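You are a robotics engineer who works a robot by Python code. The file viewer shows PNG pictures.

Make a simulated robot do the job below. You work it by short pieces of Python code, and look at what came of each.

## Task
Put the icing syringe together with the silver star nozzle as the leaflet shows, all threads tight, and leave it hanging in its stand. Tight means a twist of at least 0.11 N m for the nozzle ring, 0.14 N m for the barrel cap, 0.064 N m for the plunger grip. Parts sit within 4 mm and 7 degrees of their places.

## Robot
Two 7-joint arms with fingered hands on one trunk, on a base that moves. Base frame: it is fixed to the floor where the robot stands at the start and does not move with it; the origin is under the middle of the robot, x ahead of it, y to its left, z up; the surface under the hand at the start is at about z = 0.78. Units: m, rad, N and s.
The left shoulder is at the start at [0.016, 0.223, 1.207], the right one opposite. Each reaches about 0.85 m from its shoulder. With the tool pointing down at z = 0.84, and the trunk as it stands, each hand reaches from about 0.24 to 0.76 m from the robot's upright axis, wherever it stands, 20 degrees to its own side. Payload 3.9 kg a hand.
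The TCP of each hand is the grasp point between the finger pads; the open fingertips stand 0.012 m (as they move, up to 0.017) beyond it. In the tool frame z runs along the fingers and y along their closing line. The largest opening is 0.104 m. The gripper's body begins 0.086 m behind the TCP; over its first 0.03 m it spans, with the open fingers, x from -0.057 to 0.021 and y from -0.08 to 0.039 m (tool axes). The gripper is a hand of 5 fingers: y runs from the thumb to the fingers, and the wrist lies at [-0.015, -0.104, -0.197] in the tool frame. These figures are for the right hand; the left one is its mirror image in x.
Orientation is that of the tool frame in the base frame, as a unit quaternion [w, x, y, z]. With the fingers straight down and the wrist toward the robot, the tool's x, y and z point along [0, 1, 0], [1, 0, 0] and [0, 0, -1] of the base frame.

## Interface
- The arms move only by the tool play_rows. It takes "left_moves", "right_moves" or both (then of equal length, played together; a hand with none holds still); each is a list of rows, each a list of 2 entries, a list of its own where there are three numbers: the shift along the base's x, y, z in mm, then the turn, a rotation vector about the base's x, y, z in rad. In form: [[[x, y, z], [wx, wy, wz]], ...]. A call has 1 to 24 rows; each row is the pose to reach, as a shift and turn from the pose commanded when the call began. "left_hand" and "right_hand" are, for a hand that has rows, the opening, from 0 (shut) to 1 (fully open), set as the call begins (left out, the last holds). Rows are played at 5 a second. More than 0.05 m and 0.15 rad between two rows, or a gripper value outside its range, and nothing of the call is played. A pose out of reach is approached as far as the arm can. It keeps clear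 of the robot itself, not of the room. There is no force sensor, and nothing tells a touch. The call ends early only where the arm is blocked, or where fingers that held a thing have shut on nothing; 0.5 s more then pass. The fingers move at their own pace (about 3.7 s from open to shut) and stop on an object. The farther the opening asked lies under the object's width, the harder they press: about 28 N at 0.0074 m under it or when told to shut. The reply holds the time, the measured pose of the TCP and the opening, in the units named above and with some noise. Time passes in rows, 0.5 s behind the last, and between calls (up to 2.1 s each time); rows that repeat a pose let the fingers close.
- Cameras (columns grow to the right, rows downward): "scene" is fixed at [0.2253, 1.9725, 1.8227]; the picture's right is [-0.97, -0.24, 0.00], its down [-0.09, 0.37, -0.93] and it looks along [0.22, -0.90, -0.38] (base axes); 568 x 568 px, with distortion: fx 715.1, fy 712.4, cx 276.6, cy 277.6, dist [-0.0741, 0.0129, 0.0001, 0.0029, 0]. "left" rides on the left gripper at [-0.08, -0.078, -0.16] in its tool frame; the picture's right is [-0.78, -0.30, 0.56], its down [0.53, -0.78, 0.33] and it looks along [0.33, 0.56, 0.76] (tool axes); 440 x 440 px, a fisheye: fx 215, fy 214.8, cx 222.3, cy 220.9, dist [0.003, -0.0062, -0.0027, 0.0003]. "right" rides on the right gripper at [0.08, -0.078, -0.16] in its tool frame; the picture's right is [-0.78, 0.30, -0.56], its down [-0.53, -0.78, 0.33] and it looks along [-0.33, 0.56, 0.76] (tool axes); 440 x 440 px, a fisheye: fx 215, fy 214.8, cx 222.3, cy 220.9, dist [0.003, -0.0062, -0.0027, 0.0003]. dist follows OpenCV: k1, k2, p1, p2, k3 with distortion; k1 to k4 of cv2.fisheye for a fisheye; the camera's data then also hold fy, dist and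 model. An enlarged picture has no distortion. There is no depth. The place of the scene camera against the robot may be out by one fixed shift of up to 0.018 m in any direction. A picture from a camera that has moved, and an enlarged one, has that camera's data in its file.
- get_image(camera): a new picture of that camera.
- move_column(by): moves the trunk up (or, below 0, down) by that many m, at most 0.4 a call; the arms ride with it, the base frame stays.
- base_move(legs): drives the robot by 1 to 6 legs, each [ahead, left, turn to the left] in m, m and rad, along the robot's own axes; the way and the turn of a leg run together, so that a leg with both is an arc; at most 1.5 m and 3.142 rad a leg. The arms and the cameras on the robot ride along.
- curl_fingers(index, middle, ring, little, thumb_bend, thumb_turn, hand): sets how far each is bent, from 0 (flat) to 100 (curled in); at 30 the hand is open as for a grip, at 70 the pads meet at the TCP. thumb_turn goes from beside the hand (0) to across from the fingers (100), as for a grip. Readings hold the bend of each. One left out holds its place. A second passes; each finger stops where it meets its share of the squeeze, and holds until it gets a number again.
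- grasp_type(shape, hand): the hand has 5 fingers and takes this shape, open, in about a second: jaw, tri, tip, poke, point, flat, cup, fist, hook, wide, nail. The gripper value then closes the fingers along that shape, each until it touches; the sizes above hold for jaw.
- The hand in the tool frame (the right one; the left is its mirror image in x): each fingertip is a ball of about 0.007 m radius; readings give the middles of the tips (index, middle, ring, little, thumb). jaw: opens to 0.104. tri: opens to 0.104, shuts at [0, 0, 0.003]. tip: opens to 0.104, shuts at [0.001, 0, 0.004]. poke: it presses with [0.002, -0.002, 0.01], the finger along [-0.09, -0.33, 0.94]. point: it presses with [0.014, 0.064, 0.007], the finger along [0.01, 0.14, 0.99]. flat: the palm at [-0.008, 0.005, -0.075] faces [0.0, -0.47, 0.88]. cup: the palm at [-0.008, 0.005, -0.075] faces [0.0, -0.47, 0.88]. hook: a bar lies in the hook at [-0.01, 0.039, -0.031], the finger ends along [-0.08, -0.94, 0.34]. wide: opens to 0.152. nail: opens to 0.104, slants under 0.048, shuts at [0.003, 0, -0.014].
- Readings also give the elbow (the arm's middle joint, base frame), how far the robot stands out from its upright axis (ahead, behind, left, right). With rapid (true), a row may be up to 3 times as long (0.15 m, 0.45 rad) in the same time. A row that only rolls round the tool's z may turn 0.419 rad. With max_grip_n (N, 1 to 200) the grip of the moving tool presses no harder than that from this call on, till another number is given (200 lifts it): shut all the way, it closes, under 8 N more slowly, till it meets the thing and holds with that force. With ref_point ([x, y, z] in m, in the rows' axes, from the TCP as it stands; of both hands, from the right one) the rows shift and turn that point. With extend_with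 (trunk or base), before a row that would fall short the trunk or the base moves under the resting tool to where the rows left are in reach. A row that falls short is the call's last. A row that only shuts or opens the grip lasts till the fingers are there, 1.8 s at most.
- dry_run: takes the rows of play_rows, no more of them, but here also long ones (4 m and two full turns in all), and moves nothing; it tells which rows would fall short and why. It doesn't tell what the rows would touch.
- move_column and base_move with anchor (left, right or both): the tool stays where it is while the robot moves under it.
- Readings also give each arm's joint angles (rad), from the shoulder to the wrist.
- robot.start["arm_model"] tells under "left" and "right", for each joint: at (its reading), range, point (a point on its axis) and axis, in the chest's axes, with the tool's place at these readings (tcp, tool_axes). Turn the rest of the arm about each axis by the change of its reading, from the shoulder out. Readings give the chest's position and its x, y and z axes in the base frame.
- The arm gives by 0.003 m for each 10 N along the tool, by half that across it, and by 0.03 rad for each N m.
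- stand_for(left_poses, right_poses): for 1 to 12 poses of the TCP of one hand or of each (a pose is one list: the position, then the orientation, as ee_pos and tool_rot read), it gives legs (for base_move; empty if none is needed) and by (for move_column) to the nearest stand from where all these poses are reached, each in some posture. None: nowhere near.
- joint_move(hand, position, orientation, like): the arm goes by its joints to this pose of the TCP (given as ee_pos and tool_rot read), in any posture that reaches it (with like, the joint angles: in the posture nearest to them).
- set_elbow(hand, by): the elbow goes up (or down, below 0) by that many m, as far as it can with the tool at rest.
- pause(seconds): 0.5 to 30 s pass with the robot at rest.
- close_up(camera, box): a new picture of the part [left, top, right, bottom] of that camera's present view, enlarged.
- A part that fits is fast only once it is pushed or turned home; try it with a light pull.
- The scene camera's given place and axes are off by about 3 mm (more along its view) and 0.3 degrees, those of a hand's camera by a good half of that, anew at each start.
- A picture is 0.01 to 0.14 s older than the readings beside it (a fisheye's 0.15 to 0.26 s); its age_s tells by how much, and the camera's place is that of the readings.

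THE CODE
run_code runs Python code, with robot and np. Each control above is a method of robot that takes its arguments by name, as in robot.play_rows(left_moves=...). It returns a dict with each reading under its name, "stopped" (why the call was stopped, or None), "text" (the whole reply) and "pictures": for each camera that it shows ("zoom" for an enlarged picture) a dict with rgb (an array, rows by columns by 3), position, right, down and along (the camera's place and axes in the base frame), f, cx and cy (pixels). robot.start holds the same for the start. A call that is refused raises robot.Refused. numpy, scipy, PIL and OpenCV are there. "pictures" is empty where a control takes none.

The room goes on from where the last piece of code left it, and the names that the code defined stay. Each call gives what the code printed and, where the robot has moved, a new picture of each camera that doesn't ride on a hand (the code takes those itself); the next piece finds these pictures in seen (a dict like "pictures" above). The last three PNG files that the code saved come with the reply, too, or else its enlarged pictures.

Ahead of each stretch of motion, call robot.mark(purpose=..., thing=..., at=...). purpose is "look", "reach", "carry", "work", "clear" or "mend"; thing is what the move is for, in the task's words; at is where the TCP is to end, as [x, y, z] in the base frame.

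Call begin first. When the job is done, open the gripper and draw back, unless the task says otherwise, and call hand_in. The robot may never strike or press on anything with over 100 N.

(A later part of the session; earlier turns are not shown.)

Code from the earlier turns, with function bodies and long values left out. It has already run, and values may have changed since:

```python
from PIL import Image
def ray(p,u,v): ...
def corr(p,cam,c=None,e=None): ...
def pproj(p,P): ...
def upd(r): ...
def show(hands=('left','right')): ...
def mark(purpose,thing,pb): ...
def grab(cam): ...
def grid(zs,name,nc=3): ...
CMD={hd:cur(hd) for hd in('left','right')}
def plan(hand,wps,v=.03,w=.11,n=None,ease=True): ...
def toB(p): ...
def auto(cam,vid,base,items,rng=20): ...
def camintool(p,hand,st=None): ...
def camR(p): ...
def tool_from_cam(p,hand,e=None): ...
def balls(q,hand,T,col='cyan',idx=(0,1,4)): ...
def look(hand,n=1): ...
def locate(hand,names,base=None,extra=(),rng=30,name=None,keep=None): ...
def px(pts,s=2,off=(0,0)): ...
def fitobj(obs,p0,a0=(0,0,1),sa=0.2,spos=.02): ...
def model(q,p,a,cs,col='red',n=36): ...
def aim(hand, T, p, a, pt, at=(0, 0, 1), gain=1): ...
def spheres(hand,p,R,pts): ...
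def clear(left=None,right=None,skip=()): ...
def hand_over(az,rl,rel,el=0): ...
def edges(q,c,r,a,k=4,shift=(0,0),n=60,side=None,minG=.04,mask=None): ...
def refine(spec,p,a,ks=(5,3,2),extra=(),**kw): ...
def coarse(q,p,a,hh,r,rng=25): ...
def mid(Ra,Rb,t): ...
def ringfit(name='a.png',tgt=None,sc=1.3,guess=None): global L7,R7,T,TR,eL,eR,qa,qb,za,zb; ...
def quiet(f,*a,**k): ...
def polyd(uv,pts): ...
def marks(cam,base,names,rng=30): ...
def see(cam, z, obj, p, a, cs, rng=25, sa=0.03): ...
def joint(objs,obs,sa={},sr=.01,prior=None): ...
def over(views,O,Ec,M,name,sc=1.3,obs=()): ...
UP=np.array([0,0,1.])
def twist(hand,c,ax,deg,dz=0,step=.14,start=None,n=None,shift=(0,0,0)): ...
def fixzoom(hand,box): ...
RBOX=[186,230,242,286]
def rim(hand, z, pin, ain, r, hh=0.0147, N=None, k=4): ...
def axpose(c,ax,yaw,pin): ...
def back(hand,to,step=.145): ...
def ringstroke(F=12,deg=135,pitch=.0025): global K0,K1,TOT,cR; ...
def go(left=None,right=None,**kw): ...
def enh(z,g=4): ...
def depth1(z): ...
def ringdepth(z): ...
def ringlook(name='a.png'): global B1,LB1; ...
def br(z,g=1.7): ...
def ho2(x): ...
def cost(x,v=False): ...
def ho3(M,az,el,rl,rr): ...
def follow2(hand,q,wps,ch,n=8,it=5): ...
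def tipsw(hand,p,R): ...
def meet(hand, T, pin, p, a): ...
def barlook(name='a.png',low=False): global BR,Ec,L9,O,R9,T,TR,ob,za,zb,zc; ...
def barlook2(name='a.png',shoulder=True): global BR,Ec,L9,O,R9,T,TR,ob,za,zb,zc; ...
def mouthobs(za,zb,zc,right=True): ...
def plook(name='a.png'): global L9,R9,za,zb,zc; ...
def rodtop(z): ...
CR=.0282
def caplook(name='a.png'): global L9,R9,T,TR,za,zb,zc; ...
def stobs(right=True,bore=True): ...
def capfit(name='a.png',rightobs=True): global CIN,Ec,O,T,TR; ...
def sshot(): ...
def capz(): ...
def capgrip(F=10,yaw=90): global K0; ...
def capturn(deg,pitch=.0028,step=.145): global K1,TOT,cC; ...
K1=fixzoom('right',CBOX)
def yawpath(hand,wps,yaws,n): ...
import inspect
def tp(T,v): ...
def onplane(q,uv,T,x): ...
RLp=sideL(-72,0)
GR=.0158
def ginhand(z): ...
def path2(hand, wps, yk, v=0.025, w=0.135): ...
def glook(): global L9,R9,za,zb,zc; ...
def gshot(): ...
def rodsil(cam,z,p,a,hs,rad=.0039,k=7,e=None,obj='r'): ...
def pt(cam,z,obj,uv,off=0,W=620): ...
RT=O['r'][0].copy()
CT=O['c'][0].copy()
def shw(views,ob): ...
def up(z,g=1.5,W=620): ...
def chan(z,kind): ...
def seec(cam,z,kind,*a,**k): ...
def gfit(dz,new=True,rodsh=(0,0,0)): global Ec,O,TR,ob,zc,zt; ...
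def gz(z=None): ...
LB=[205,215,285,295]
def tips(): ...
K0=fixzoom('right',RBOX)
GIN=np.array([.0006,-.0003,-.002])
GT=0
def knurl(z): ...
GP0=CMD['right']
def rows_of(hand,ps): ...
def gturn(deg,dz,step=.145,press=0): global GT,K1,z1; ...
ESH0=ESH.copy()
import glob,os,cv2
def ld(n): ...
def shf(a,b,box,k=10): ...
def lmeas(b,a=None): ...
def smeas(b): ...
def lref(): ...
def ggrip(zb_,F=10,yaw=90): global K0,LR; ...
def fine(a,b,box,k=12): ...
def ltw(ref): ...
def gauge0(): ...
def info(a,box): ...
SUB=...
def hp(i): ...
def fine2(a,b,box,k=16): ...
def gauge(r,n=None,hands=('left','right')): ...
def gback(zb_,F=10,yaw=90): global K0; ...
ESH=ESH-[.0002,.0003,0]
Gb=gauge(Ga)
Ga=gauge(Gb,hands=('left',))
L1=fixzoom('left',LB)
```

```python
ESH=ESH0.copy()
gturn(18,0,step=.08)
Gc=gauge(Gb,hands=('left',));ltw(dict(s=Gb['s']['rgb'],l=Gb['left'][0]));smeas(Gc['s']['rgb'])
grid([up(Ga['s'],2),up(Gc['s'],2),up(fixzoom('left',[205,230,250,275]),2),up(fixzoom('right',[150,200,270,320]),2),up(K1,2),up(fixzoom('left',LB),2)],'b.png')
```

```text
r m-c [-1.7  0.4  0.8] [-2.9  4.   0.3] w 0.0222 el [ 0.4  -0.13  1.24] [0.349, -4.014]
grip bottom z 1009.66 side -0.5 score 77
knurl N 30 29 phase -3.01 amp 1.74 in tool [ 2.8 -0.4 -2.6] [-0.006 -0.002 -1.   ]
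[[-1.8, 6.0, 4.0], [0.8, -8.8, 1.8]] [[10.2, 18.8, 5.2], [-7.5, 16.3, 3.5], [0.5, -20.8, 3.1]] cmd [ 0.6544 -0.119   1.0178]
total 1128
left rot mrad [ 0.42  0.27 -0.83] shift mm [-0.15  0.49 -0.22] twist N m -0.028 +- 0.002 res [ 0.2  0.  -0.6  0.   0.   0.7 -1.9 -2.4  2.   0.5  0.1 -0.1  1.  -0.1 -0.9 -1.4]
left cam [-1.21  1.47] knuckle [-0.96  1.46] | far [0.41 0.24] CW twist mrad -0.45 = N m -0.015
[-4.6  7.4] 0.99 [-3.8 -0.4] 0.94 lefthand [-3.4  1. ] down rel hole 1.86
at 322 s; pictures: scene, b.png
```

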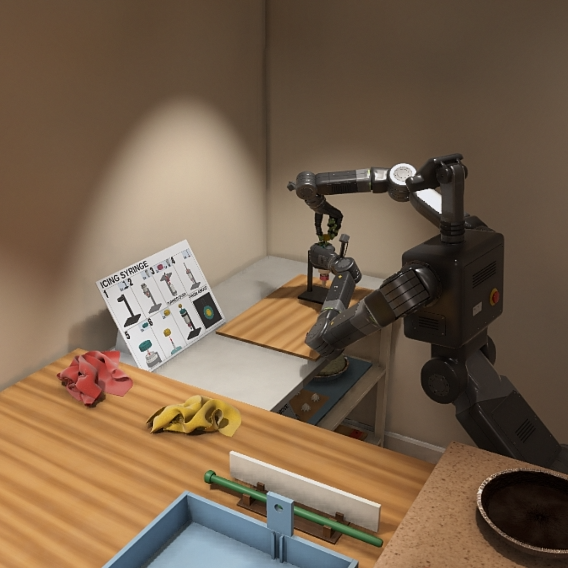

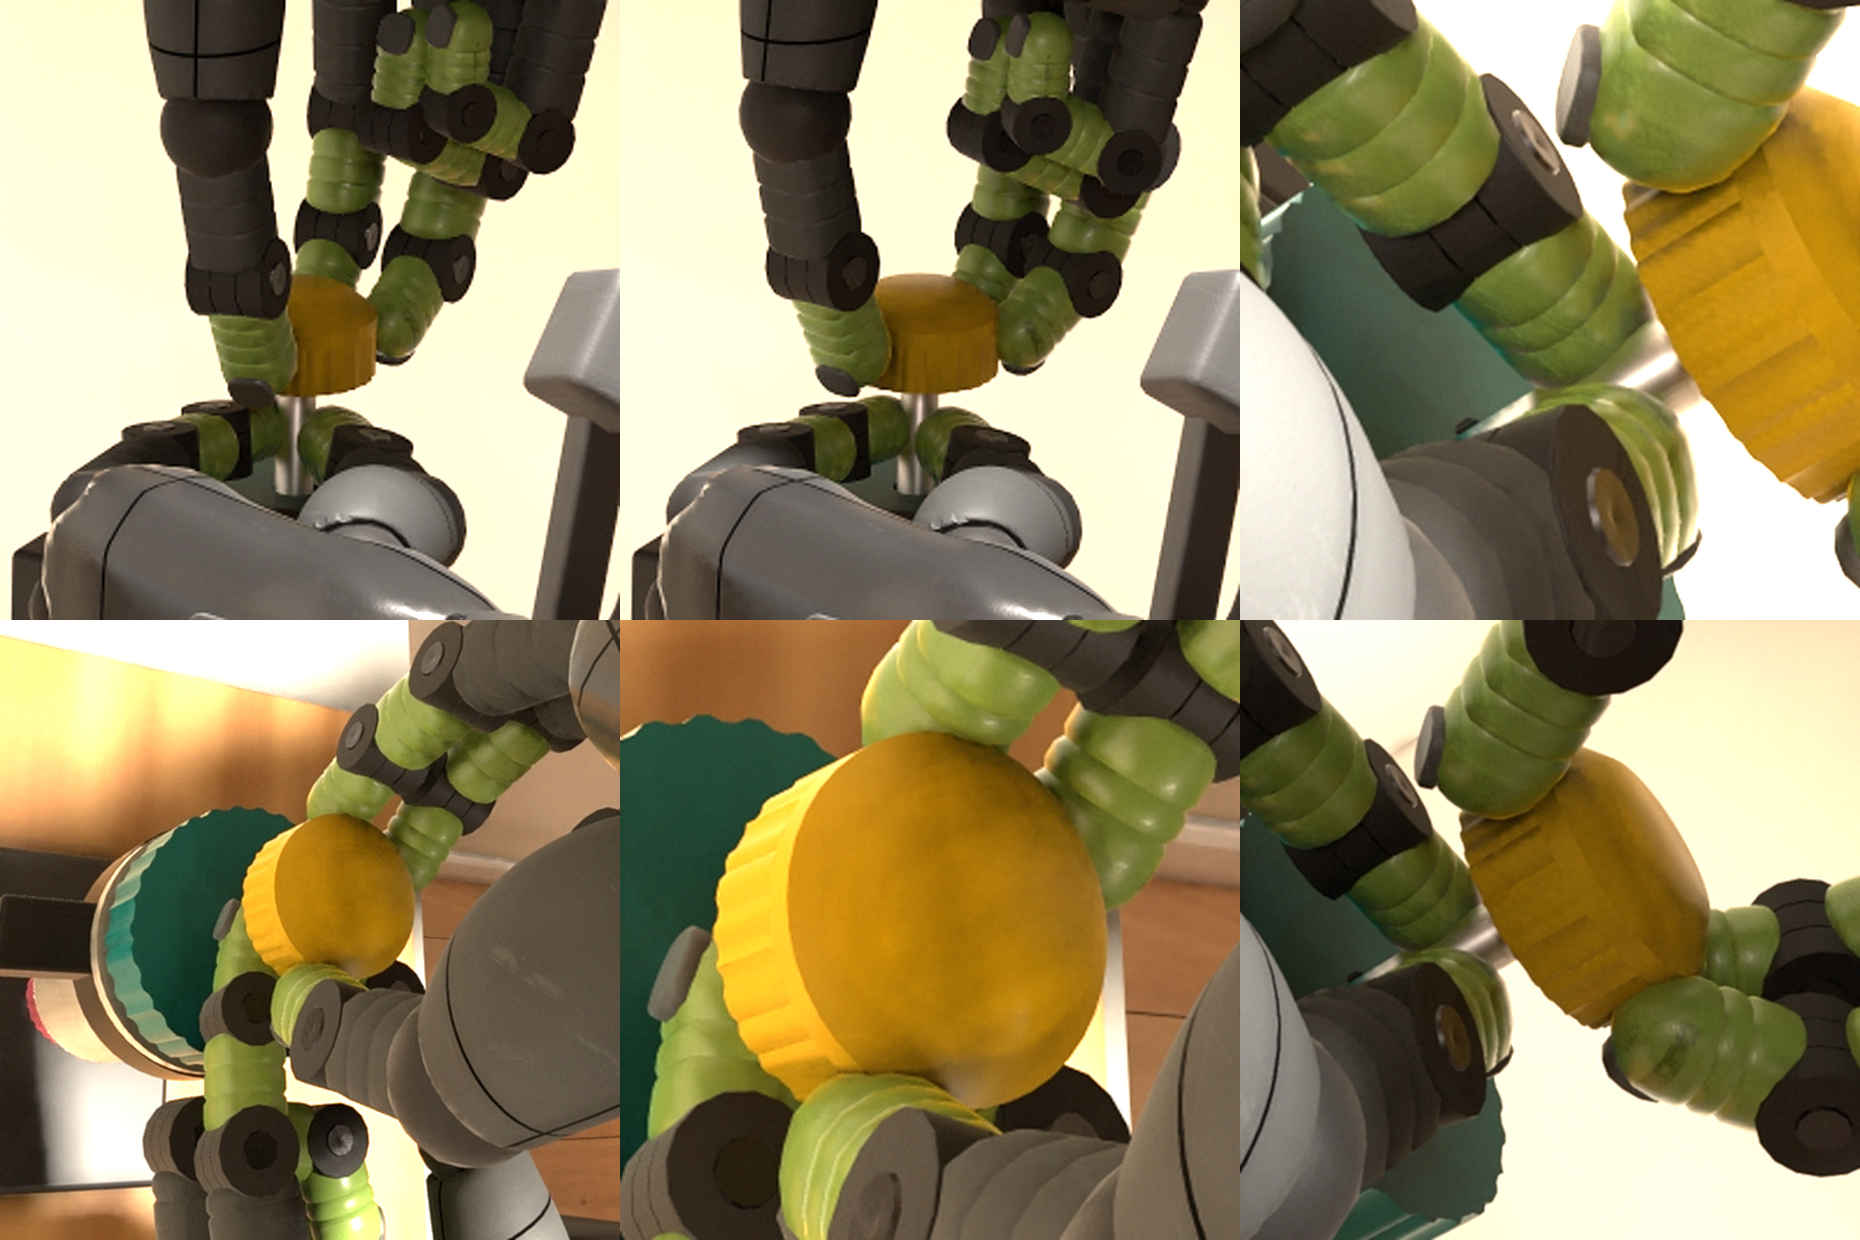

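```python
SUB['left'][3]=(3,(205,90,290,170),.80)
gauge(Gb,Ga,hands=('left',));Gd=gauge(Gb,hands=('left',))
S4=SUB['left'].pop(3)
gauge(Gb,Ga,hands=('left',));gauge(Gb,Gd,hands=('left',))
for n_ in(Ga,Gd): print('post',shf(Gb['s']['rgb'],n_['s']['rgb'],(8,485,36,540),6),'base',fine2(Gb['left'][3]['rgb'],n_['left'][3]['rgb'],S4[1])[0])
fs=sorted(glob.glob('pics/*_zoom.png'),key=lambda s:int(os.path.basename(s).split('_')[0]));fs=[f_ for f_ in fs if int(os.path.basename(f_).split('_')[0])>800]
ref=Gb['left'][4]['rgb'].astype(float);idx=[i for i,f_ in enumerate(fs) if Image.open(f_).size[0]==440 and np.abs(np.array(Image.open(f_).convert('RGB'))-ref).mean()<8]
def gset(i):
    L_=[np.array(Image.open(f_).convert('RGB')) for f_ in fs[i-4:i+9]]
    return {'left':[dict(z,rgb=a) for z,a in zip(Gb['left'],L_[:6])],'s':dict(Gb['s'],rgb=L_[12])}
print([fs[i] for i in idx])
for i in idx: gauge(Gb,gset(i),hands=('left',))
```

```text
left rot mrad [-0.5  -0.78 -2.28] shift mm [-0.78 -0.15  0.14] twist N m -0.076 +- 0.002 res [ 0.1 -0.8 -0.7  0.1  0.   0.   0.1  1.2  2.1 -0.6 -0.1  0.2 -0.1 -0.5 -0.   2.9]
left rot mrad [ 0.35  0.18 -0.86] shift mm [-0.14  0.53 -0.2 ] twist N m -0.029 +- 0.002 res [-0.   0.4 -1.2  0.   0.   0.5  0.6  1.1  1.  -0.1  0.4  0.6  0.2  0.5 -1.5 -0.7]
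left rot mrad [-0.5  -0.78 -2.27] shift mm [-0.78 -0.15  0.14] twist N m -0.076 +- 0.002 res [ 0.2 -0.9 -0.8  0.3  0.   0.2  2.  -0.4 -0.  -0.  -0.  -0.7  0.2  2.8]
left rot mrad [ 0.37  0.2  -0.85] shift mm [-0.14  0.52 -0.2 ] twist N m -0.028 +- 0.002 res [ 0.1  0.3 -1.   0.1  0.   0.7  1.1  0.1  0.3  0.3  0.5  0.2 -1.3 -1. ]
post (array([0., 0.]), 0.99) base [-0.0266 -2.6266]
post (array([-0.4,  0.2]), 0.99) base [ 2.1393 -0.666 ]
['pics/819_zoom.png', 'pics/832_zoom.png', 'pics/845_zoom.png', 'pics/859_zoom.png', 'pics/889_zoom.png', 'pics/905_zoom.png', 'pics/930_zoom.png']
left rot mrad [-0.2  -0.26 -0.91] shift mm [-0.5  -0.54  0.16] twist N m -0.03 +- 0.002 res [ 1.   0.6 -0.4 -0.9  0.   0.8  0.1  1.8 -0.3  0.4 -0.1 -0.3 -1.2  0.1]
left rot mrad [-0.19 -0.25 -0.91] shift mm [-0.5  -0.54  0.16] twist N m -0.03 +- 0.002 res [ 1.   0.6 -0.3 -1.   0.   0.8 -0.   1.8 -0.3  0.4 -0.1 -0.3 -1.1  0.1]
left rot mrad [-0.19 -0.25 -0.91] shift mm [-0.5  -0.54  0.16] twist N m -0.03 +- 0.002 res [ 1.   0.6 -0.3 -0.9  0.   0.8  0.1  1.9 -0.3  0.4 -0.1 -0.3 -1.1  0.1]
left rot mrad [-0.    0.26  0.58] shift mm [0.13 0.09 0.03] twist N m 0.019 +- 0.002 res [-0.6  0.2 -0.  -0.2  0.  -0.1  0.   0.2  0.4 -0.4  0.3 -0.1 -0.4  0.1]
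left rot mrad [ 0.12 -0.07  0.04] shift mm [-0.2   0.06  0.01] twist N m 0.001 +- 0.002 res [-0.4  0.8 -0.9 -1.3  0.   0.6  0.8  1.2  0.5 -0.6  0.3 -0.5 -2.6  1. ]
left rot mrad [0. 0. 0.] shift mm [0. 0. 0.] twist N m 0.0 +- 0.002 res [-0.  0. -0. -0.  0. -0. -0. -0. -0.  0. -0. -0.  0. -0.]
left rot mrad [-0.51 -0.78 -2.27] shift mm [-0.78 -0.15  0.14] twist N m -0.076 +- 0.002 res [ 0.2 -0.9 -0.7  0.3  0.   0.3  2.  -0.5 -0.1 -0.  -0.  -0.7  0.2  2.8]
at 322 s; pictures: 995_zoom.png, 996_zoom.png, 997_zoom.png
```

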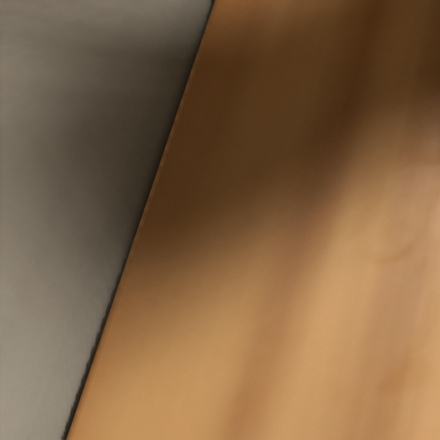

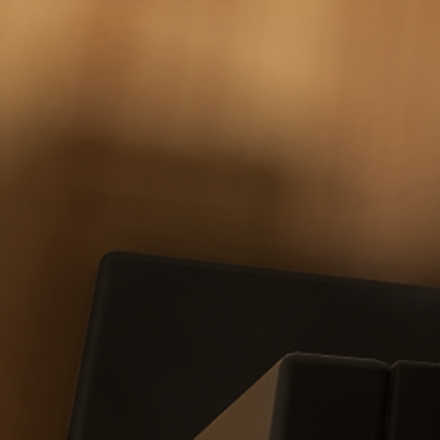

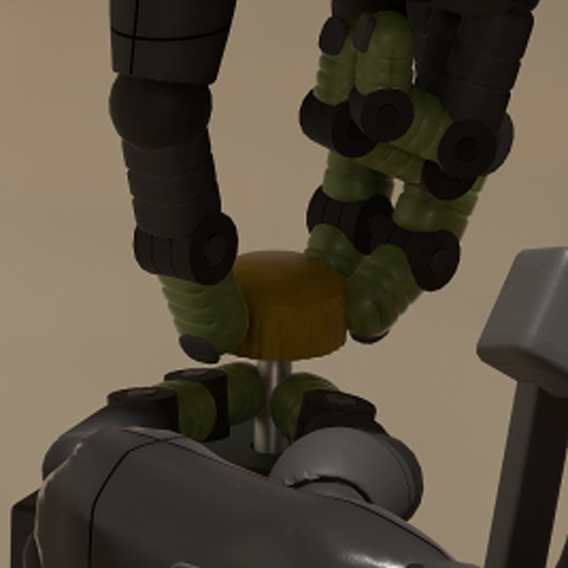

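```python
mark('work','plunger grip',CMD['right'][0])
go(left=[CMD['left']],right=[CMD['right']],left_hand=.16,right_hand=.41)
gz();knurl(fixzoom('right',RBOX));tips()
to=(np.r_[GP0[0][:2]+[.0002,.0003],1.0091+.0095],GP0[1]);ESH=ESH0+[.0006,-.0002,0]
to=twist('right',to[0]+to[1]@GIN,UP,-145,0,start=to,shift=ESH*145/185)[-1]
rw=back('right',to);Lg=(CMD['left'][0]+RLp@np.array([0,0,.0015]),RLp)
go(left=plan('left',[Lg],n=len(rw)),right=rw)
zc=gz();knurl(fixzoom('right',RBOX));tips()
zt=fixzoom('left',LB);zb=fixzoom('right',[150,200,270,320])
grid([up(zc,1.8),up(zt,1.8),up(zb,1.8)],'b.png')
```

```text
l m-c [-0.   0.8 -1.8] [ 2.5 -1.3  3.1] w 0.017 el [0.42 0.32 0.88] [0.698, -2.094]
r m-c [-1.5  0.5  0.5] [-2.9  4.   0.3] w 0.0425 el [ 0.4  -0.13  1.24] [0.349, -4.014]
grip bottom z 1009.76 side -1.0 score 92
knurl N 30 30 phase -2.39 amp 1.34 in tool [ 2.8 -0.6 -2.9] [-0.002 -0.005 -1.   ]
[[-0.4, 14.2, 4.8], [-0.3, -16.5, 2.4]] [[8.7, 27.8, 4.4], [-8.2, 28.2, 3.8], [-0.7, -29.0, 3.1]] cmd [ 0.6544 -0.119   1.0178]
l m-c [ 0.5  1.  -0.4] [ 2.5 -1.3  3.1] w 0.017 el [0.42 0.32 0.88] [0.698, -2.094]
r m-c [-1.1  1.   1.3] [-9.4 -1.8 -0.3] w 0.0428 el [ 0.34 -0.22  1.27] [1.222, -2.967]
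grip bottom z 1010.0 side -0.9 score 48
knurl N 30 29 phase -0.04 amp 1.94 in tool [-0.4  0.8 -0.8] [-0.002 -0.007 -1.   ]
[[0.5, 15.7, 3.1], [-0.3, -16.5, 2.4]] [[8.7, 27.8, 4.4], [-8.2, 28.2, 3.8], [-0.7, -29.0, 3.1]] cmd [ 0.6558 -0.1202  1.0184]
at 326 s; pictures: scene, b.png
```

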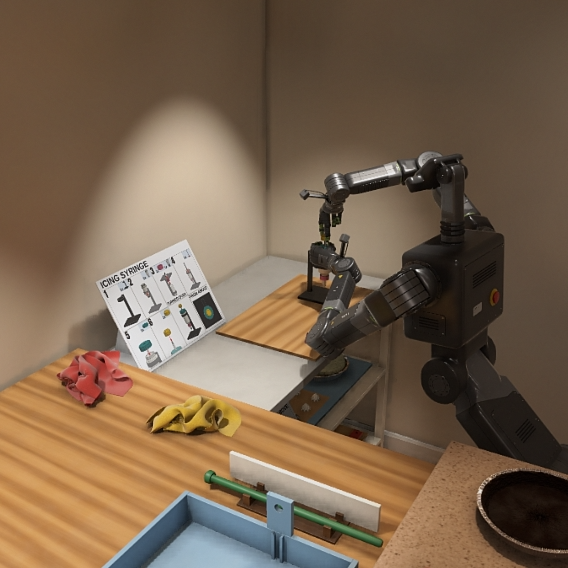

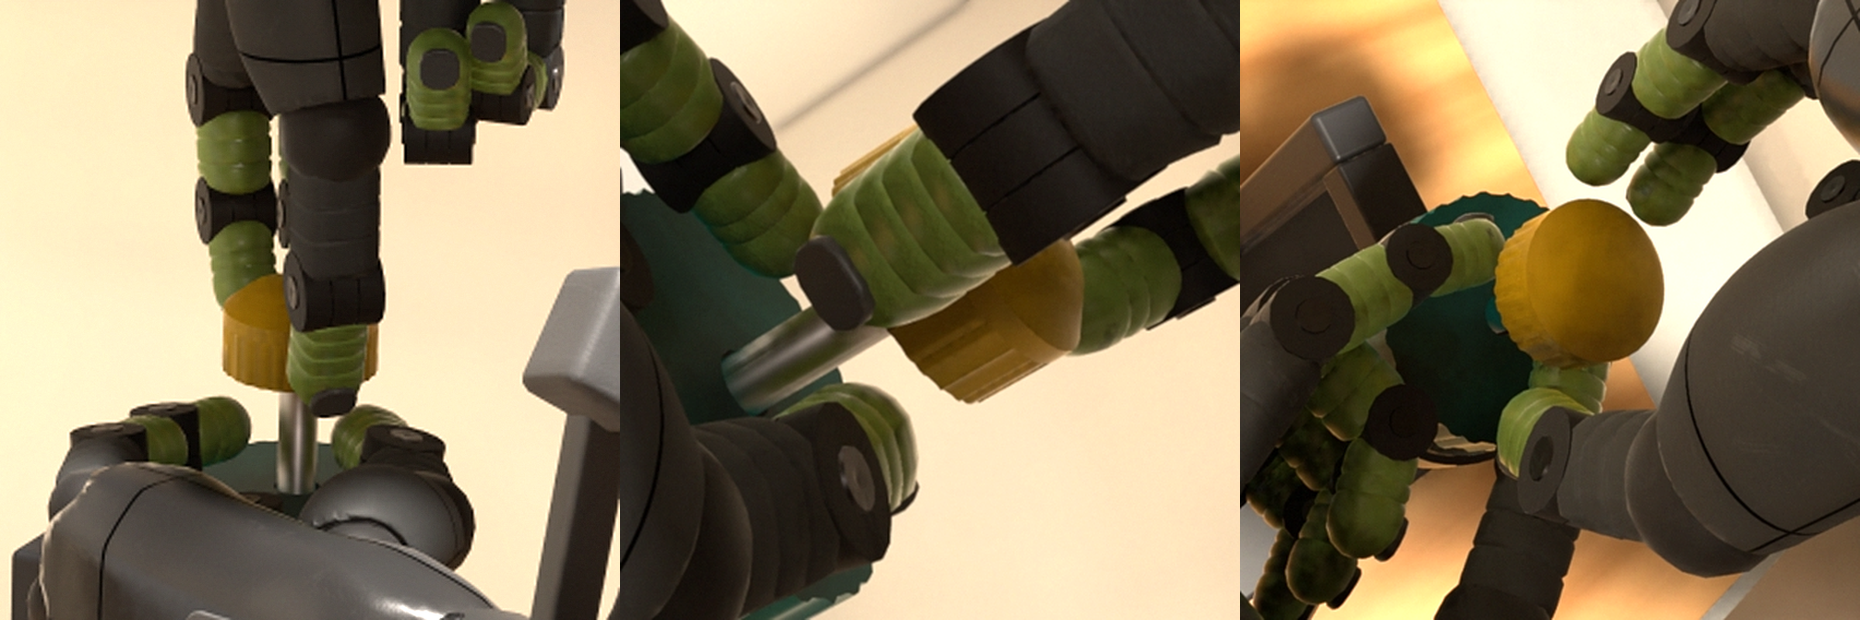

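```python
zc=gshot();zt=fixzoom('left',LB);zb=fixzoom('right',[150,200,270,320]);R9=grab('right')
g1=np.array([.6562,-.1205,1.0221])
ob=seec('right',zb,'teal','c',CT,UP,[(0,CR,None,lambda u:u[1]<160)],rng=0,sa=.003)
ob+=see('right',zb,'g',g1,UP,[(0,GR),(-.0126,GR,1)])+see('scene',zc,'g',g1,UP,[(-.0126,GR,1,lambda u:u[0]<260 or u[0]>338),(0,GR,1,lambda u:u[0]<255)],rng=0)
ob+=rodsil('left',zt,RT,UP,[-.024,-.027,-.03],k=16)+rodsil('scene',zc,RT,UP,[-.016,-.02,-.028,-.032])
ob+=pt('right',zb,'i',(1472,250),1240)+pt('scene',zc,'i',(221,425))+pt('scene',zc,'t',(367,440))+pt('left',zt,'i',(776,225),620)+pt('left',zt,'t',(850,450),620)
ti=[RT+[0,0,-.022]+RLp[:,1]*s for s in(.014,-.016)]
O,Ec=joint2({'c':(CT,UP),'g':(g1,UP),'r':(RT,UP),'i':(ti[0],UP),'t':(ti[1],UP)},ob,sr=.003,sa={'c':.004,'r':.01,'g':.01},prior=lambda O:np.r_[(O['r'][0]-O['c'][0]-(RT-CT))/[.001,.001,.0001],(O['r'][0]-O['g'][0])[:2]/.0001,(O['g'][0][2]-O['r'][0][2]-.0045)/.0005])
rc=O['r'][0]-O['r'][1]*.022;TR=tool_from_cam(R9,'right',Ec['right'])
print('tips rel rod',[(RLp.T@(O[k][0]-rc)*1000).round(1) for k in 'it'],'grip in R',(TR[1].T@(O['g'][0]-TR[0])*1000).round(1))
knurl(fixzoom('right',RBOX));gz(zc)
shw([('left',zt),('right',zb),('scene',zc)],ob)
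```

```text
c [ 0.654  -0.1182  0.9834] [0. 0. 1.]
g [ 0.6556 -0.1191  1.0225] [-0.001 -0.005  1.   ]
r [ 0.6556 -0.1191  1.0179] [-0.007  0.003  1.   ]
i [ 0.6707 -0.113   0.9961] [-0.  0.  1.]
t [ 0.6407 -0.1214  0.9958] [0. 0. 1.]
  rad {'c28.2': 28.2, 'g15.8': 15.79, 'r3.9': 3.9} {'left': [0.3, -2.0, 0.4, 0.6, 0.1, 0.0], 'right': [-2.0, -1.2, 0.0, 0.3, -0.5, 0.1], 'scene': [0.2, 0.0, -0.0, -0.0, 0.0, 0.0]}
  rms [('r', 'c', 0.6), ('r', 'g', 0.2), ('r', 'g', 0.4), ('s', 'g', 0.5), ('s', 'g', 0.6), ('l', 'r', 4.0), ('s', 'r', 0.8), ('r', 'i', 3.3), ('s', 'i', 2.7), ('s', 't', 0.0), ('l', 'i', 0.3), ('l', 't', 0.0)]
tips rel rod [array([-0.2, 16.1, -1.3]), array([  0.1, -15. ,  -2.6])] grip in R [-0.2  0.9 -0.9]
knurl N 30 29 phase 0.02 amp 1.94 in tool [-0.4  0.9 -0.8] [-0.002 -0.008 -1.   ]
grip bottom z 1010.0 side -1.0 score 46
at 326 s; pictures: a.png
```

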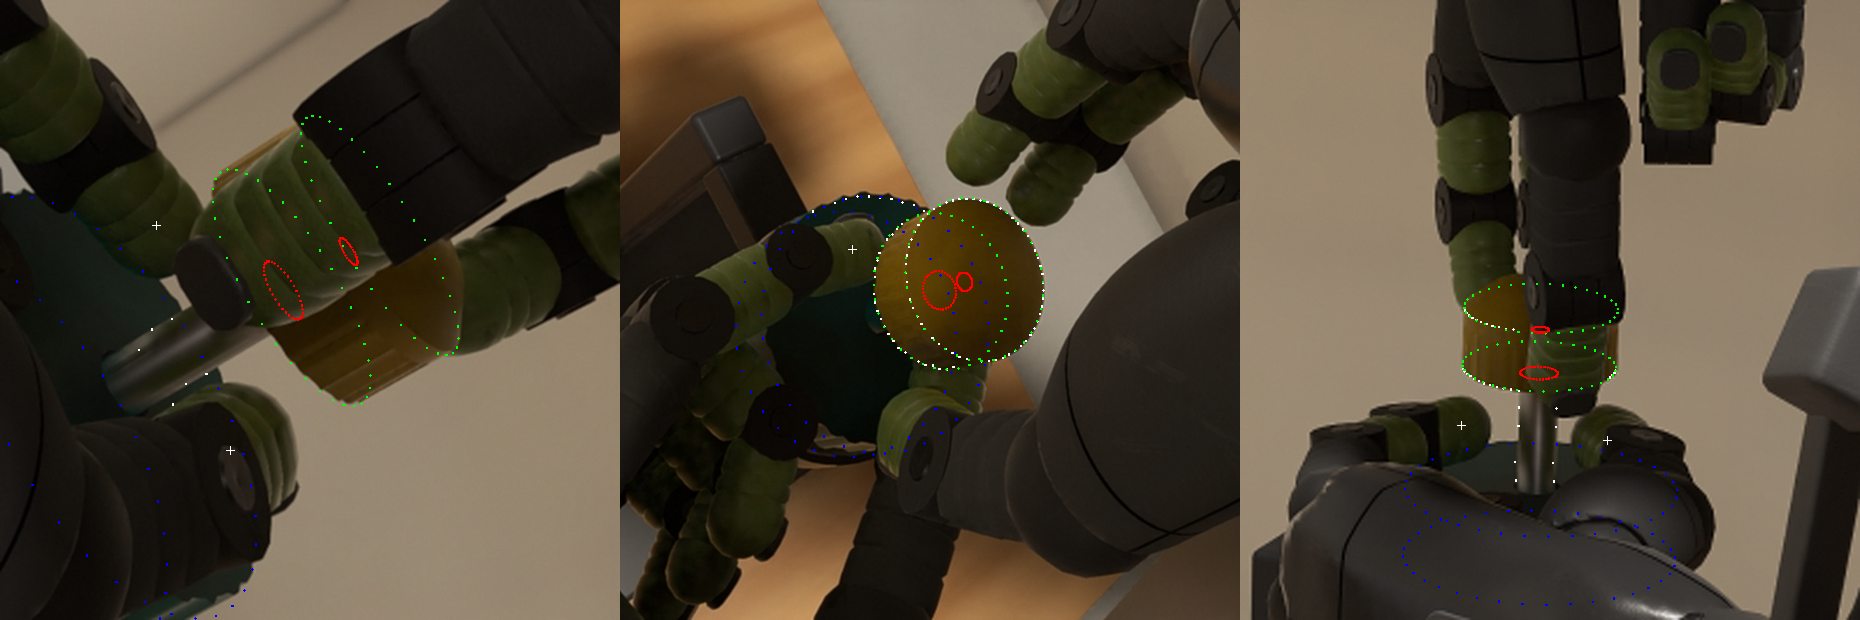

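```python
ql=toB(corr(zt,'left'));X=np.array([.6553,-.1195,.983])
Jh=np.array([(pproj(ql,X+.001*RLp[:,i])-pproj(ql,X))[0] for i in range(3)]);print('px per mm tool x,y,z',Jh.round(2))
Ge=gauge0();gauge(Gb,Ge,hands=('left',)) if False else None
print('post',shf(Gb['s']['rgb'],zc['rgb'],(8,492,30,545),6))
for i,bx,zz in SUB['left']+[S4]:
    q=toB(corr(Gb['left'][i],'left'));o_,d_=ray(q,(bx[0]+bx[2])/2,(bx[1]+bx[3])/2);X=o_+d_*(zz-o_[2])/d_[2]
    J=np.array([(pproj(q,X+.001*RLp[:,k])-pproj(q,X))[0] for k in(1,2)]).T;s=fine2(Gb['left'][i]['rgb'],Ge['left'][i]['rgb'],bx)[0];print(i,s.round(2),'rel. motion y,z mm',np.linalg.solve(J,s).round(2))
a_=ld(729)
grid([up(dict(rgb=a_[200:440,0:240].copy()),2),up(dict(rgb=zt['rgb'][200:440,0:240].copy()),2.6),up(fixzoom('right',[120,190,240,310]),2),up(dict(rgb=ld(708)[330:568,0:238].copy()) if os.path.exists('pics/708_zoom.png') else zc,2),up(dict(rgb=zc['rgb'][330:568,0:238].copy()),2),up(grab('right'),1.3)],'b.png')
```

```text
px per mm tool x,y,z [[-4.37  2.63]
 [-1.65 -5.06]
 [ 3.18  0.96]]
post (array([-0.4,  0.6]), 0.96)
0 [-2.26 -1.17] rel. motion y,z mm [-1.54 -0.77]
2 [0.32 2.2 ] rel. motion y,z mm [-0.56 -0.14]
2 [-0.5  -0.01] rel. motion y,z mm [ 0.11 -0.25]
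4 [15.18 -5.68] rel. motion y,z mm [-2.67  7.46]
5 [-4.02 -1.01] rel. motion y,z mm [-0.72 -1.06]
3 [-1.57  1.32] rel. motion y,z mm [-0.23 -0.66]
at 326 s; pictures: b.png
```

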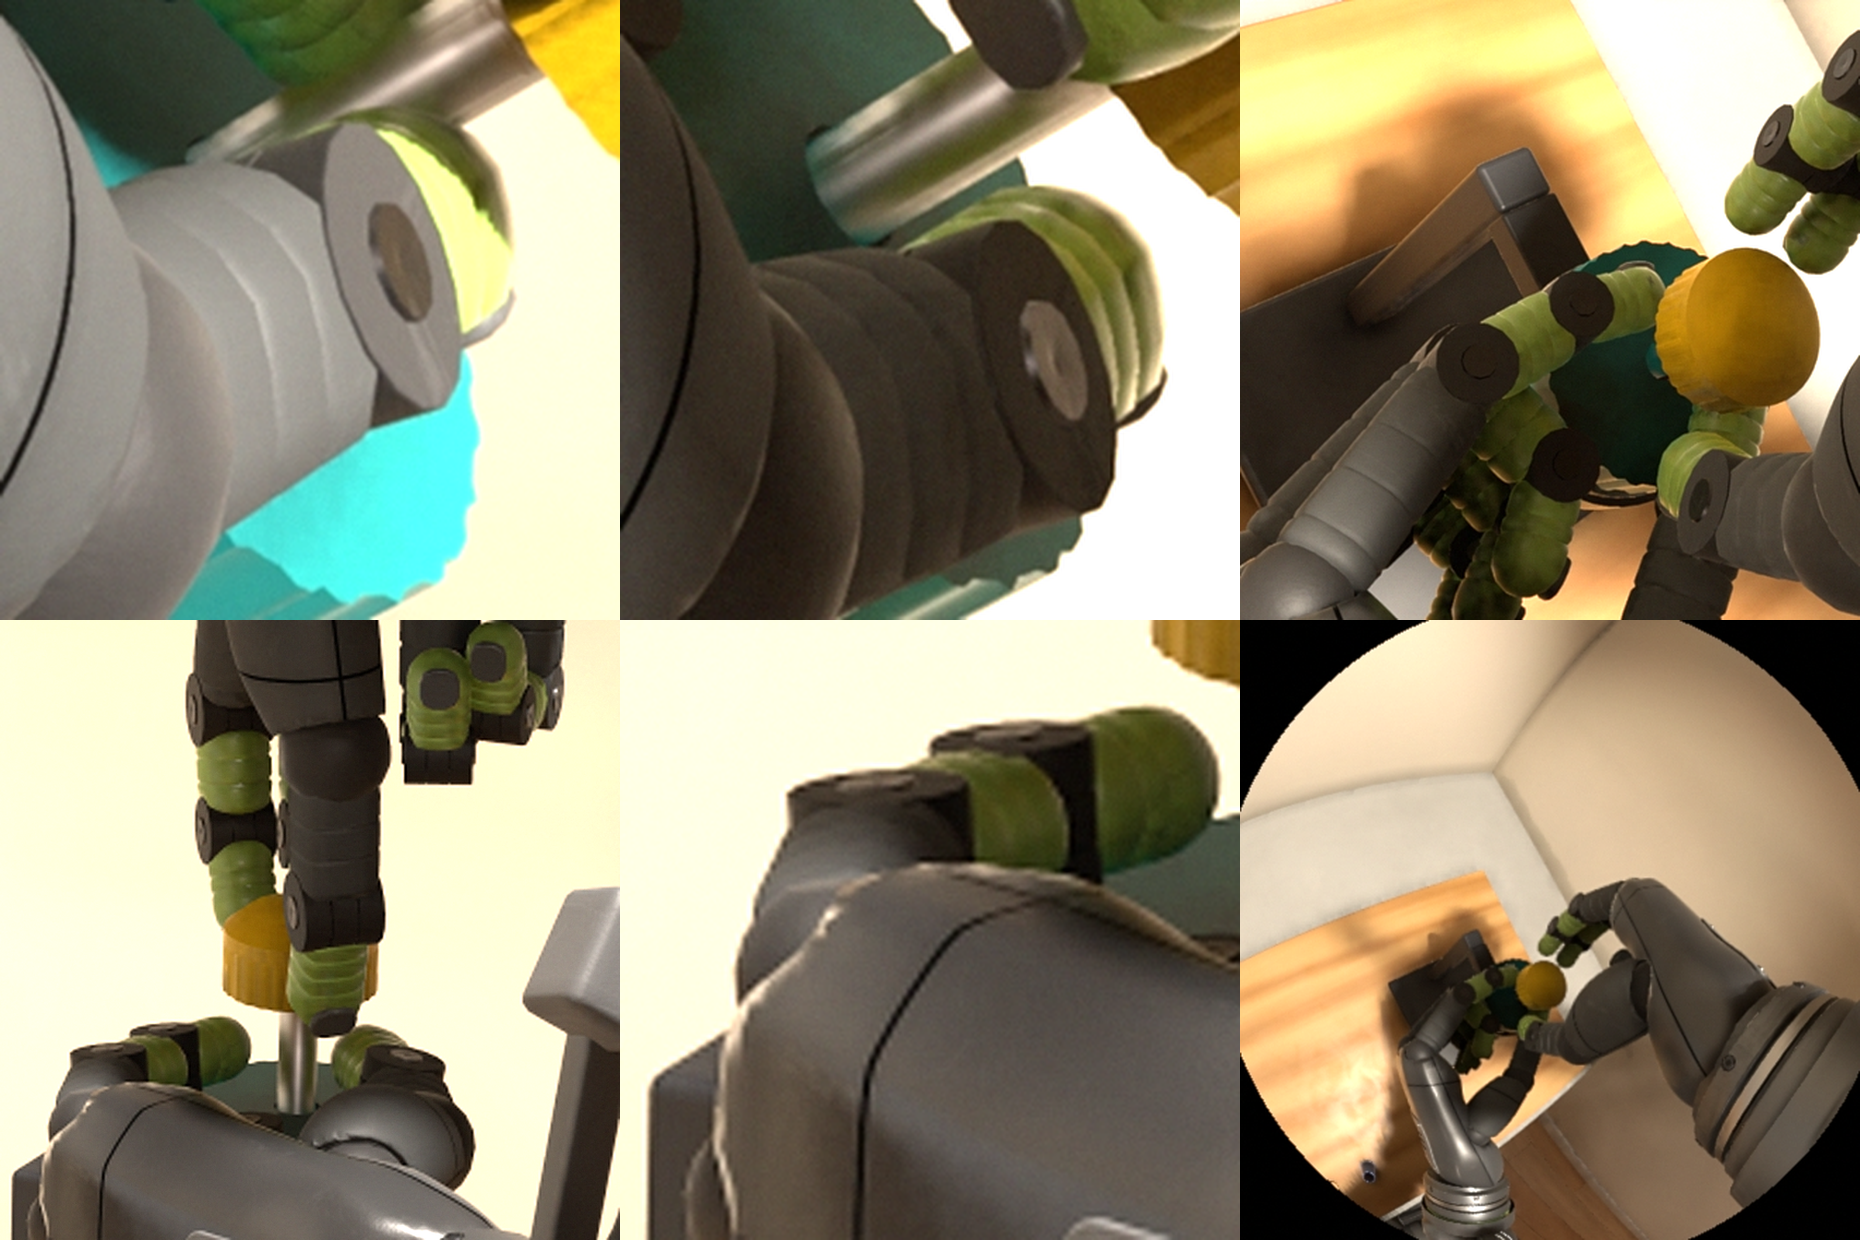

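```python
Lg=(CMD['left'][0]+RLp@np.array([0,-.0006,.0018]),RLp)
tg=(CMD['right'][0]+[-.0009,-.0011,-.001],CMD['right'][1])
go(left=[Lg]*5,right=[tg]*5,left_hand=0,right_hand=0,max_grip_n=30)
zc=gz();K0=fixzoom('right',RBOX);knurl(K0);tips()
grid([up(zc,1.8),up(fixzoom('left',LB),1.8),up(fixzoom('right',[150,200,270,320]),1.8)],'b.png')
```

```text
l m-c [-0.2  0.3 -3.3] [1.9 0.6 5.1] w 0.0022 el [0.42 0.32 0.88] [0.698, -2.094]
r m-c [-1.4  0.3  1.7] [-7.6 -0.9 -2.6] w 0.0227 el [ 0.34 -0.22  1.27] [1.222, -2.967]
grip bottom z 1009.33 side -0.5 score 4
knurl N 30 28 phase 0.21 amp 1.46 in tool [ 2.2  0.8 -3.2] [ 0.005  0.016 -1.   ]
[[-7.9, 7.9, 3.5], [-2.4, -9.4, 2.5]] [[8.3, 19.6, 2.8], [-10.1, 15.9, 3.4], [-1.5, -18.7, 2.2]] cmd [ 0.6549 -0.1213  1.0174]
at 328 s; pictures: scene, b.png
```

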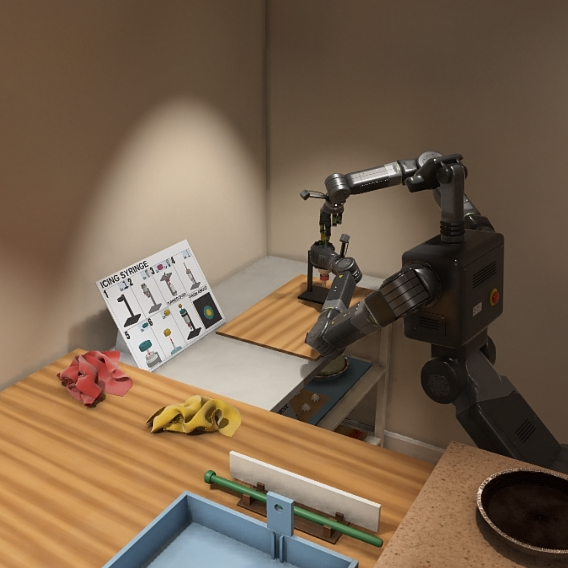

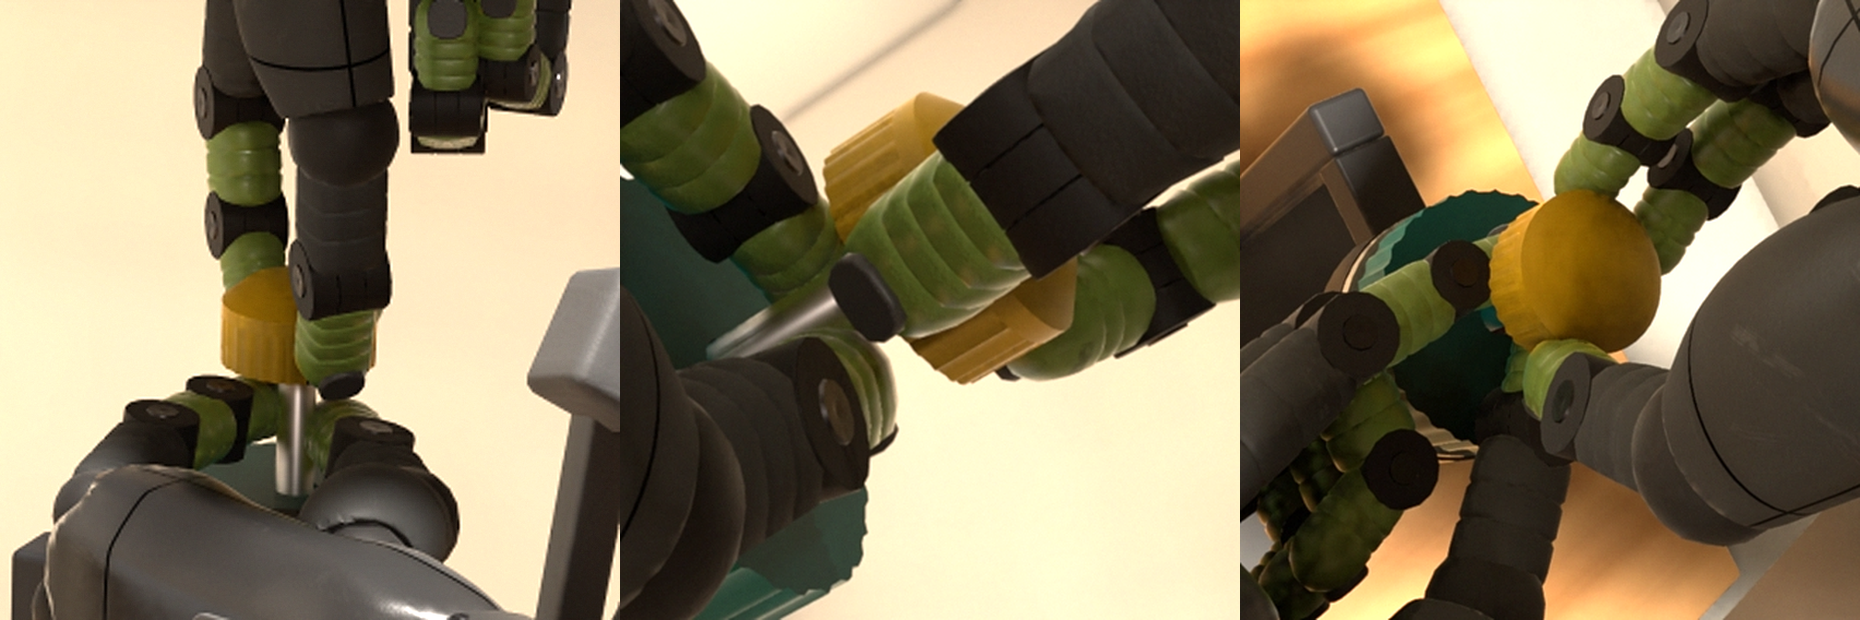

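```python
r_=robot.get_image(camera='left');print({k:r_[k] for k in r_ if 'left' in k and ('tip' in k or 'bend' in k or 'width' in k)})
zc=gshot();knurl(fixzoom('right',RBOX))
Gf=gauge0()
S_=SUB['left'];SUB['left']=[s for s in S_ if s[0]!=4]+[S4];gauge(Ge,Gf,hands=('left',));print('commanded',(RLp@np.array([0,-.6,1.8])).round(2))
grid([up(zc,1.8),up(robot.close_up(camera='scene',box=[318,235,334,251])['pictures']['zoom'],2),up(fixzoom('left',[205,230,250,275]),2)],'b.png')
```

```text
{}
knurl N 30 28 phase 0.28 amp 1.48 in tool [ 2.2  0.8 -3.2] [ 0.006  0.014 -1.   ]
left rot mrad [-1.74 -0.5  -0.07] shift mm [ 0.07 -2.57 -0.64] twist N m -0.002 +- 0.002 res [-0.1 -4.1  0.4  0.6  0.  -2.7 -0.3 -1.2 -4.7 -2.2  0.1 -5.4 14.4  4.7]
commanded [-0.01 -1.9   0.  ]
at 328 s; pictures: b.png
```

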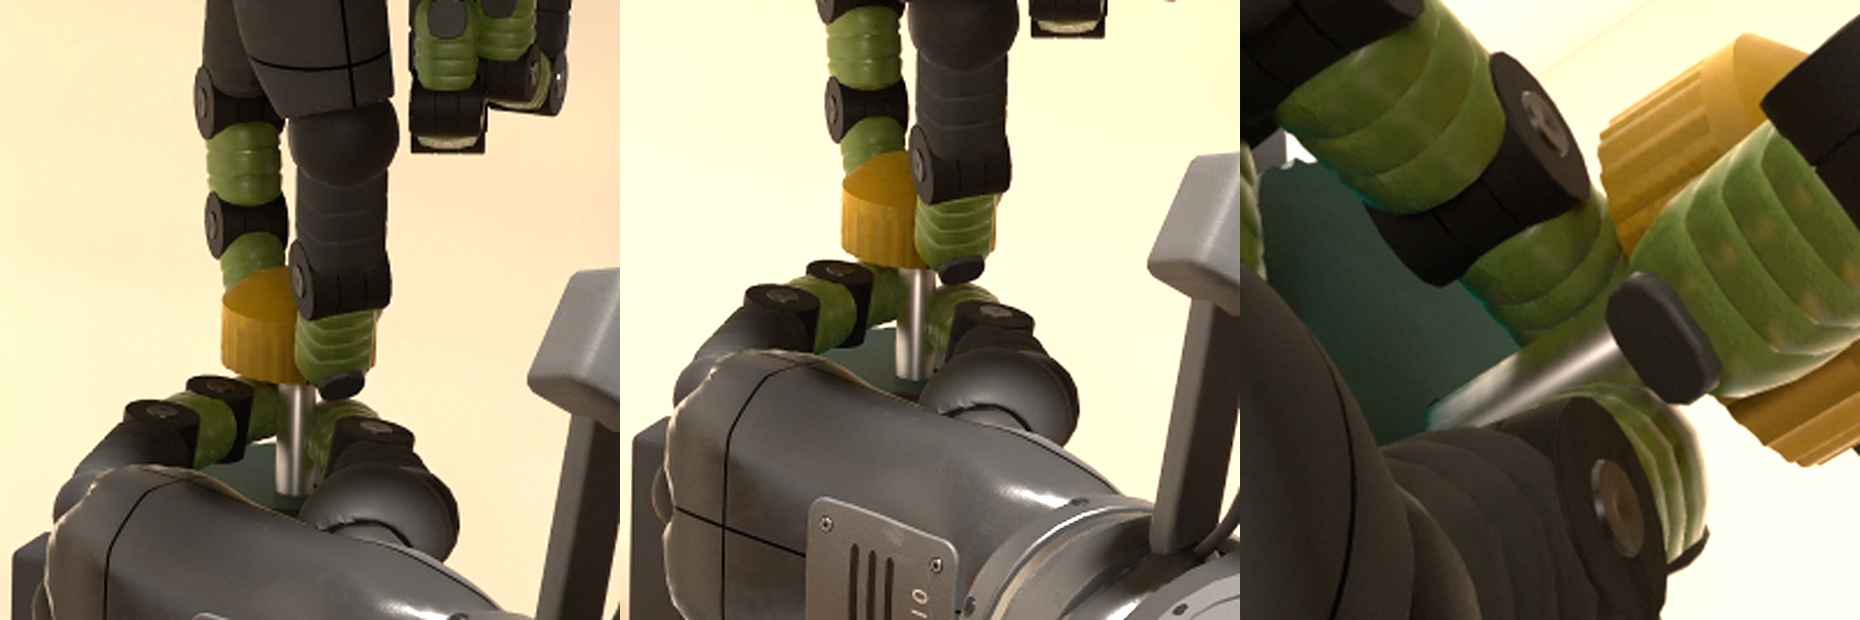

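```python
go(left=plan('left',[(CMD['left'][0]-UP*.0025,None)],n=3),right=plan('right',[(CMD['right'][0]+[.0004,.0004,-.0045],None)],n=3))
gz();K0=fixzoom('right',RBOX);knurl(K0);tips()
```

```text
l m-c [-0.5  0.5 -0.5] [ 0.6 -1.9  5.1] w 0.0027 el [0.42 0.32 0.89] [0.698, -2.094]
r m-c [-0.5  2.3  4. ] [-6.8 -7.2 -4.7] w 0.0226 el [ 0.34 -0.22  1.27] [1.396, -2.967]
grip bottom z 1009.42 side -1.9 score 59
knurl N 30 28 phase 1.43 amp 1.88 in tool [ 1.7  0.5 -3.9] [ 0.01  0.   -1.  ]
[[-2.4, 6.7, 4.6], [-1.3, -8.1, 2.0]] [[7.5, 20.5, 2.7], [-10.1, 15.9, 3.4], [-1.5, -18.7, 2.2]] cmd [ 0.6553 -0.1209  1.0129]
at 329 s; pictures: scene, 1052_zoom.png, 1053_zoom.png
```

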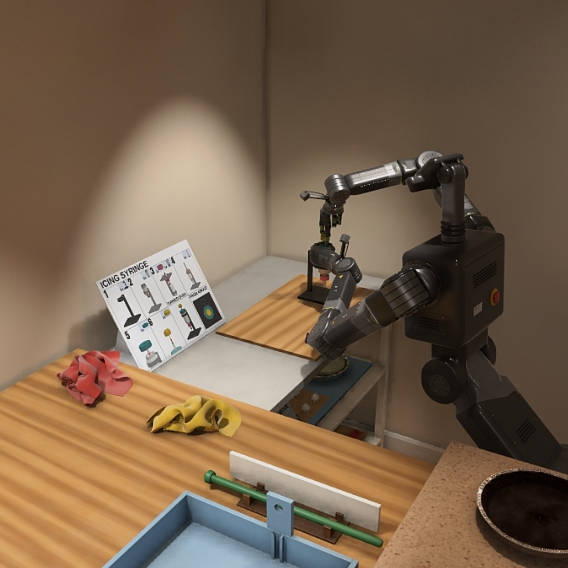

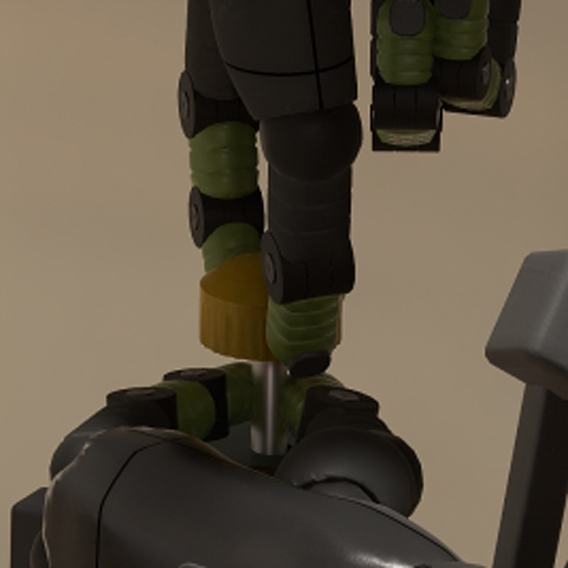

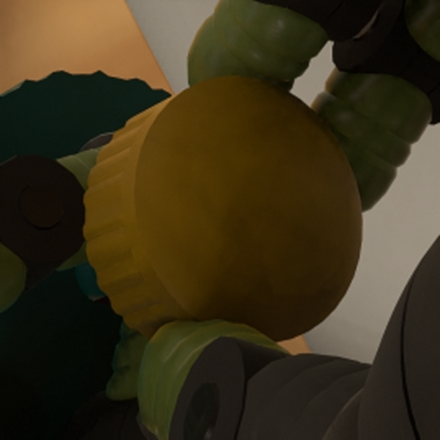

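```python
exec(inspect.getsource(gauge).replace('(45,425,150,520)','(60,445,160,540)'))
Gg=gauge0();ESH=np.zeros(3)
def final(deg,rs,ls):
    global GT,K1,Gn
    c=CMD['right'][0]+CMD['right'][1]@np.array([.0012,.0003,-.003])
    rw=twist('right',c,UP,-deg,0,shift=rs,step=.09);go(left=plan('left',[(CMD['left'][0]+RLp@np.array(ls)+1e-9,None)],n=len(rw)),right=rw);GT+=deg
    z1=gz();K1=fixzoom('right',RBOX);knurl(K1);tips();print('total',GT,'left commanded since ref',((CMD['left'][0]-Lref)*1000).round(2))
    Gn=gauge(Gg,hands=('left',))
    grid([up(Gg['s'],2),up(z1,2),up(fixzoom('left',LB),2),up(K0,2),up(K1,2),up(fixzoom('right',[150,200,270,320]),2)],'b.png')
Lref=CMD['left'][0].copy()
final(20,[-.0008,-.0002,-.0012],[0,-.0014,0])
```

```text
l m-c [ 0.  -2.5 -1. ] [ 5.7 -1.4  2.1] w 0.0023 el [0.42 0.31 0.89] [0.698, -2.094]
r m-c [-0.8  2.1  5.6] [-3.4 -6.1  3.2] w 0.0217 el [ 0.36 -0.19  1.27] [1.047, -3.316]
grip bottom z 1008.71 side -1.2 score 48
knurl N 30 29 phase -2.5 amp 2.15 in tool [ 0.7 -0.8 -4.6] [ 0.006 -0.006 -1.   ]
[[-2.5, 6.1, 2.8], [-0.8, -7.1, 0.7]] [[8.8, 17.4, 2.8], [-8.7, 15.0, 2.3], [-3.9, -18.8, 1.9]] cmd [ 0.6544 -0.1206  1.0117]
total 1148 left commanded since ref [-1.33 -0.43  0.  ]
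left rot mrad [ 3.48  0.62 -2.88] shift mm [-0.31 -3.1  -0.83] twist N m -0.096 +- 0.002 res [ 9.8 -2.8  0.1 -0.1  0.   2.7 -0.8  1.7 -0.4 -1.7 -0.8  0.3  3.2 -1.4]
at 331 s; pictures: scene, b.png
```

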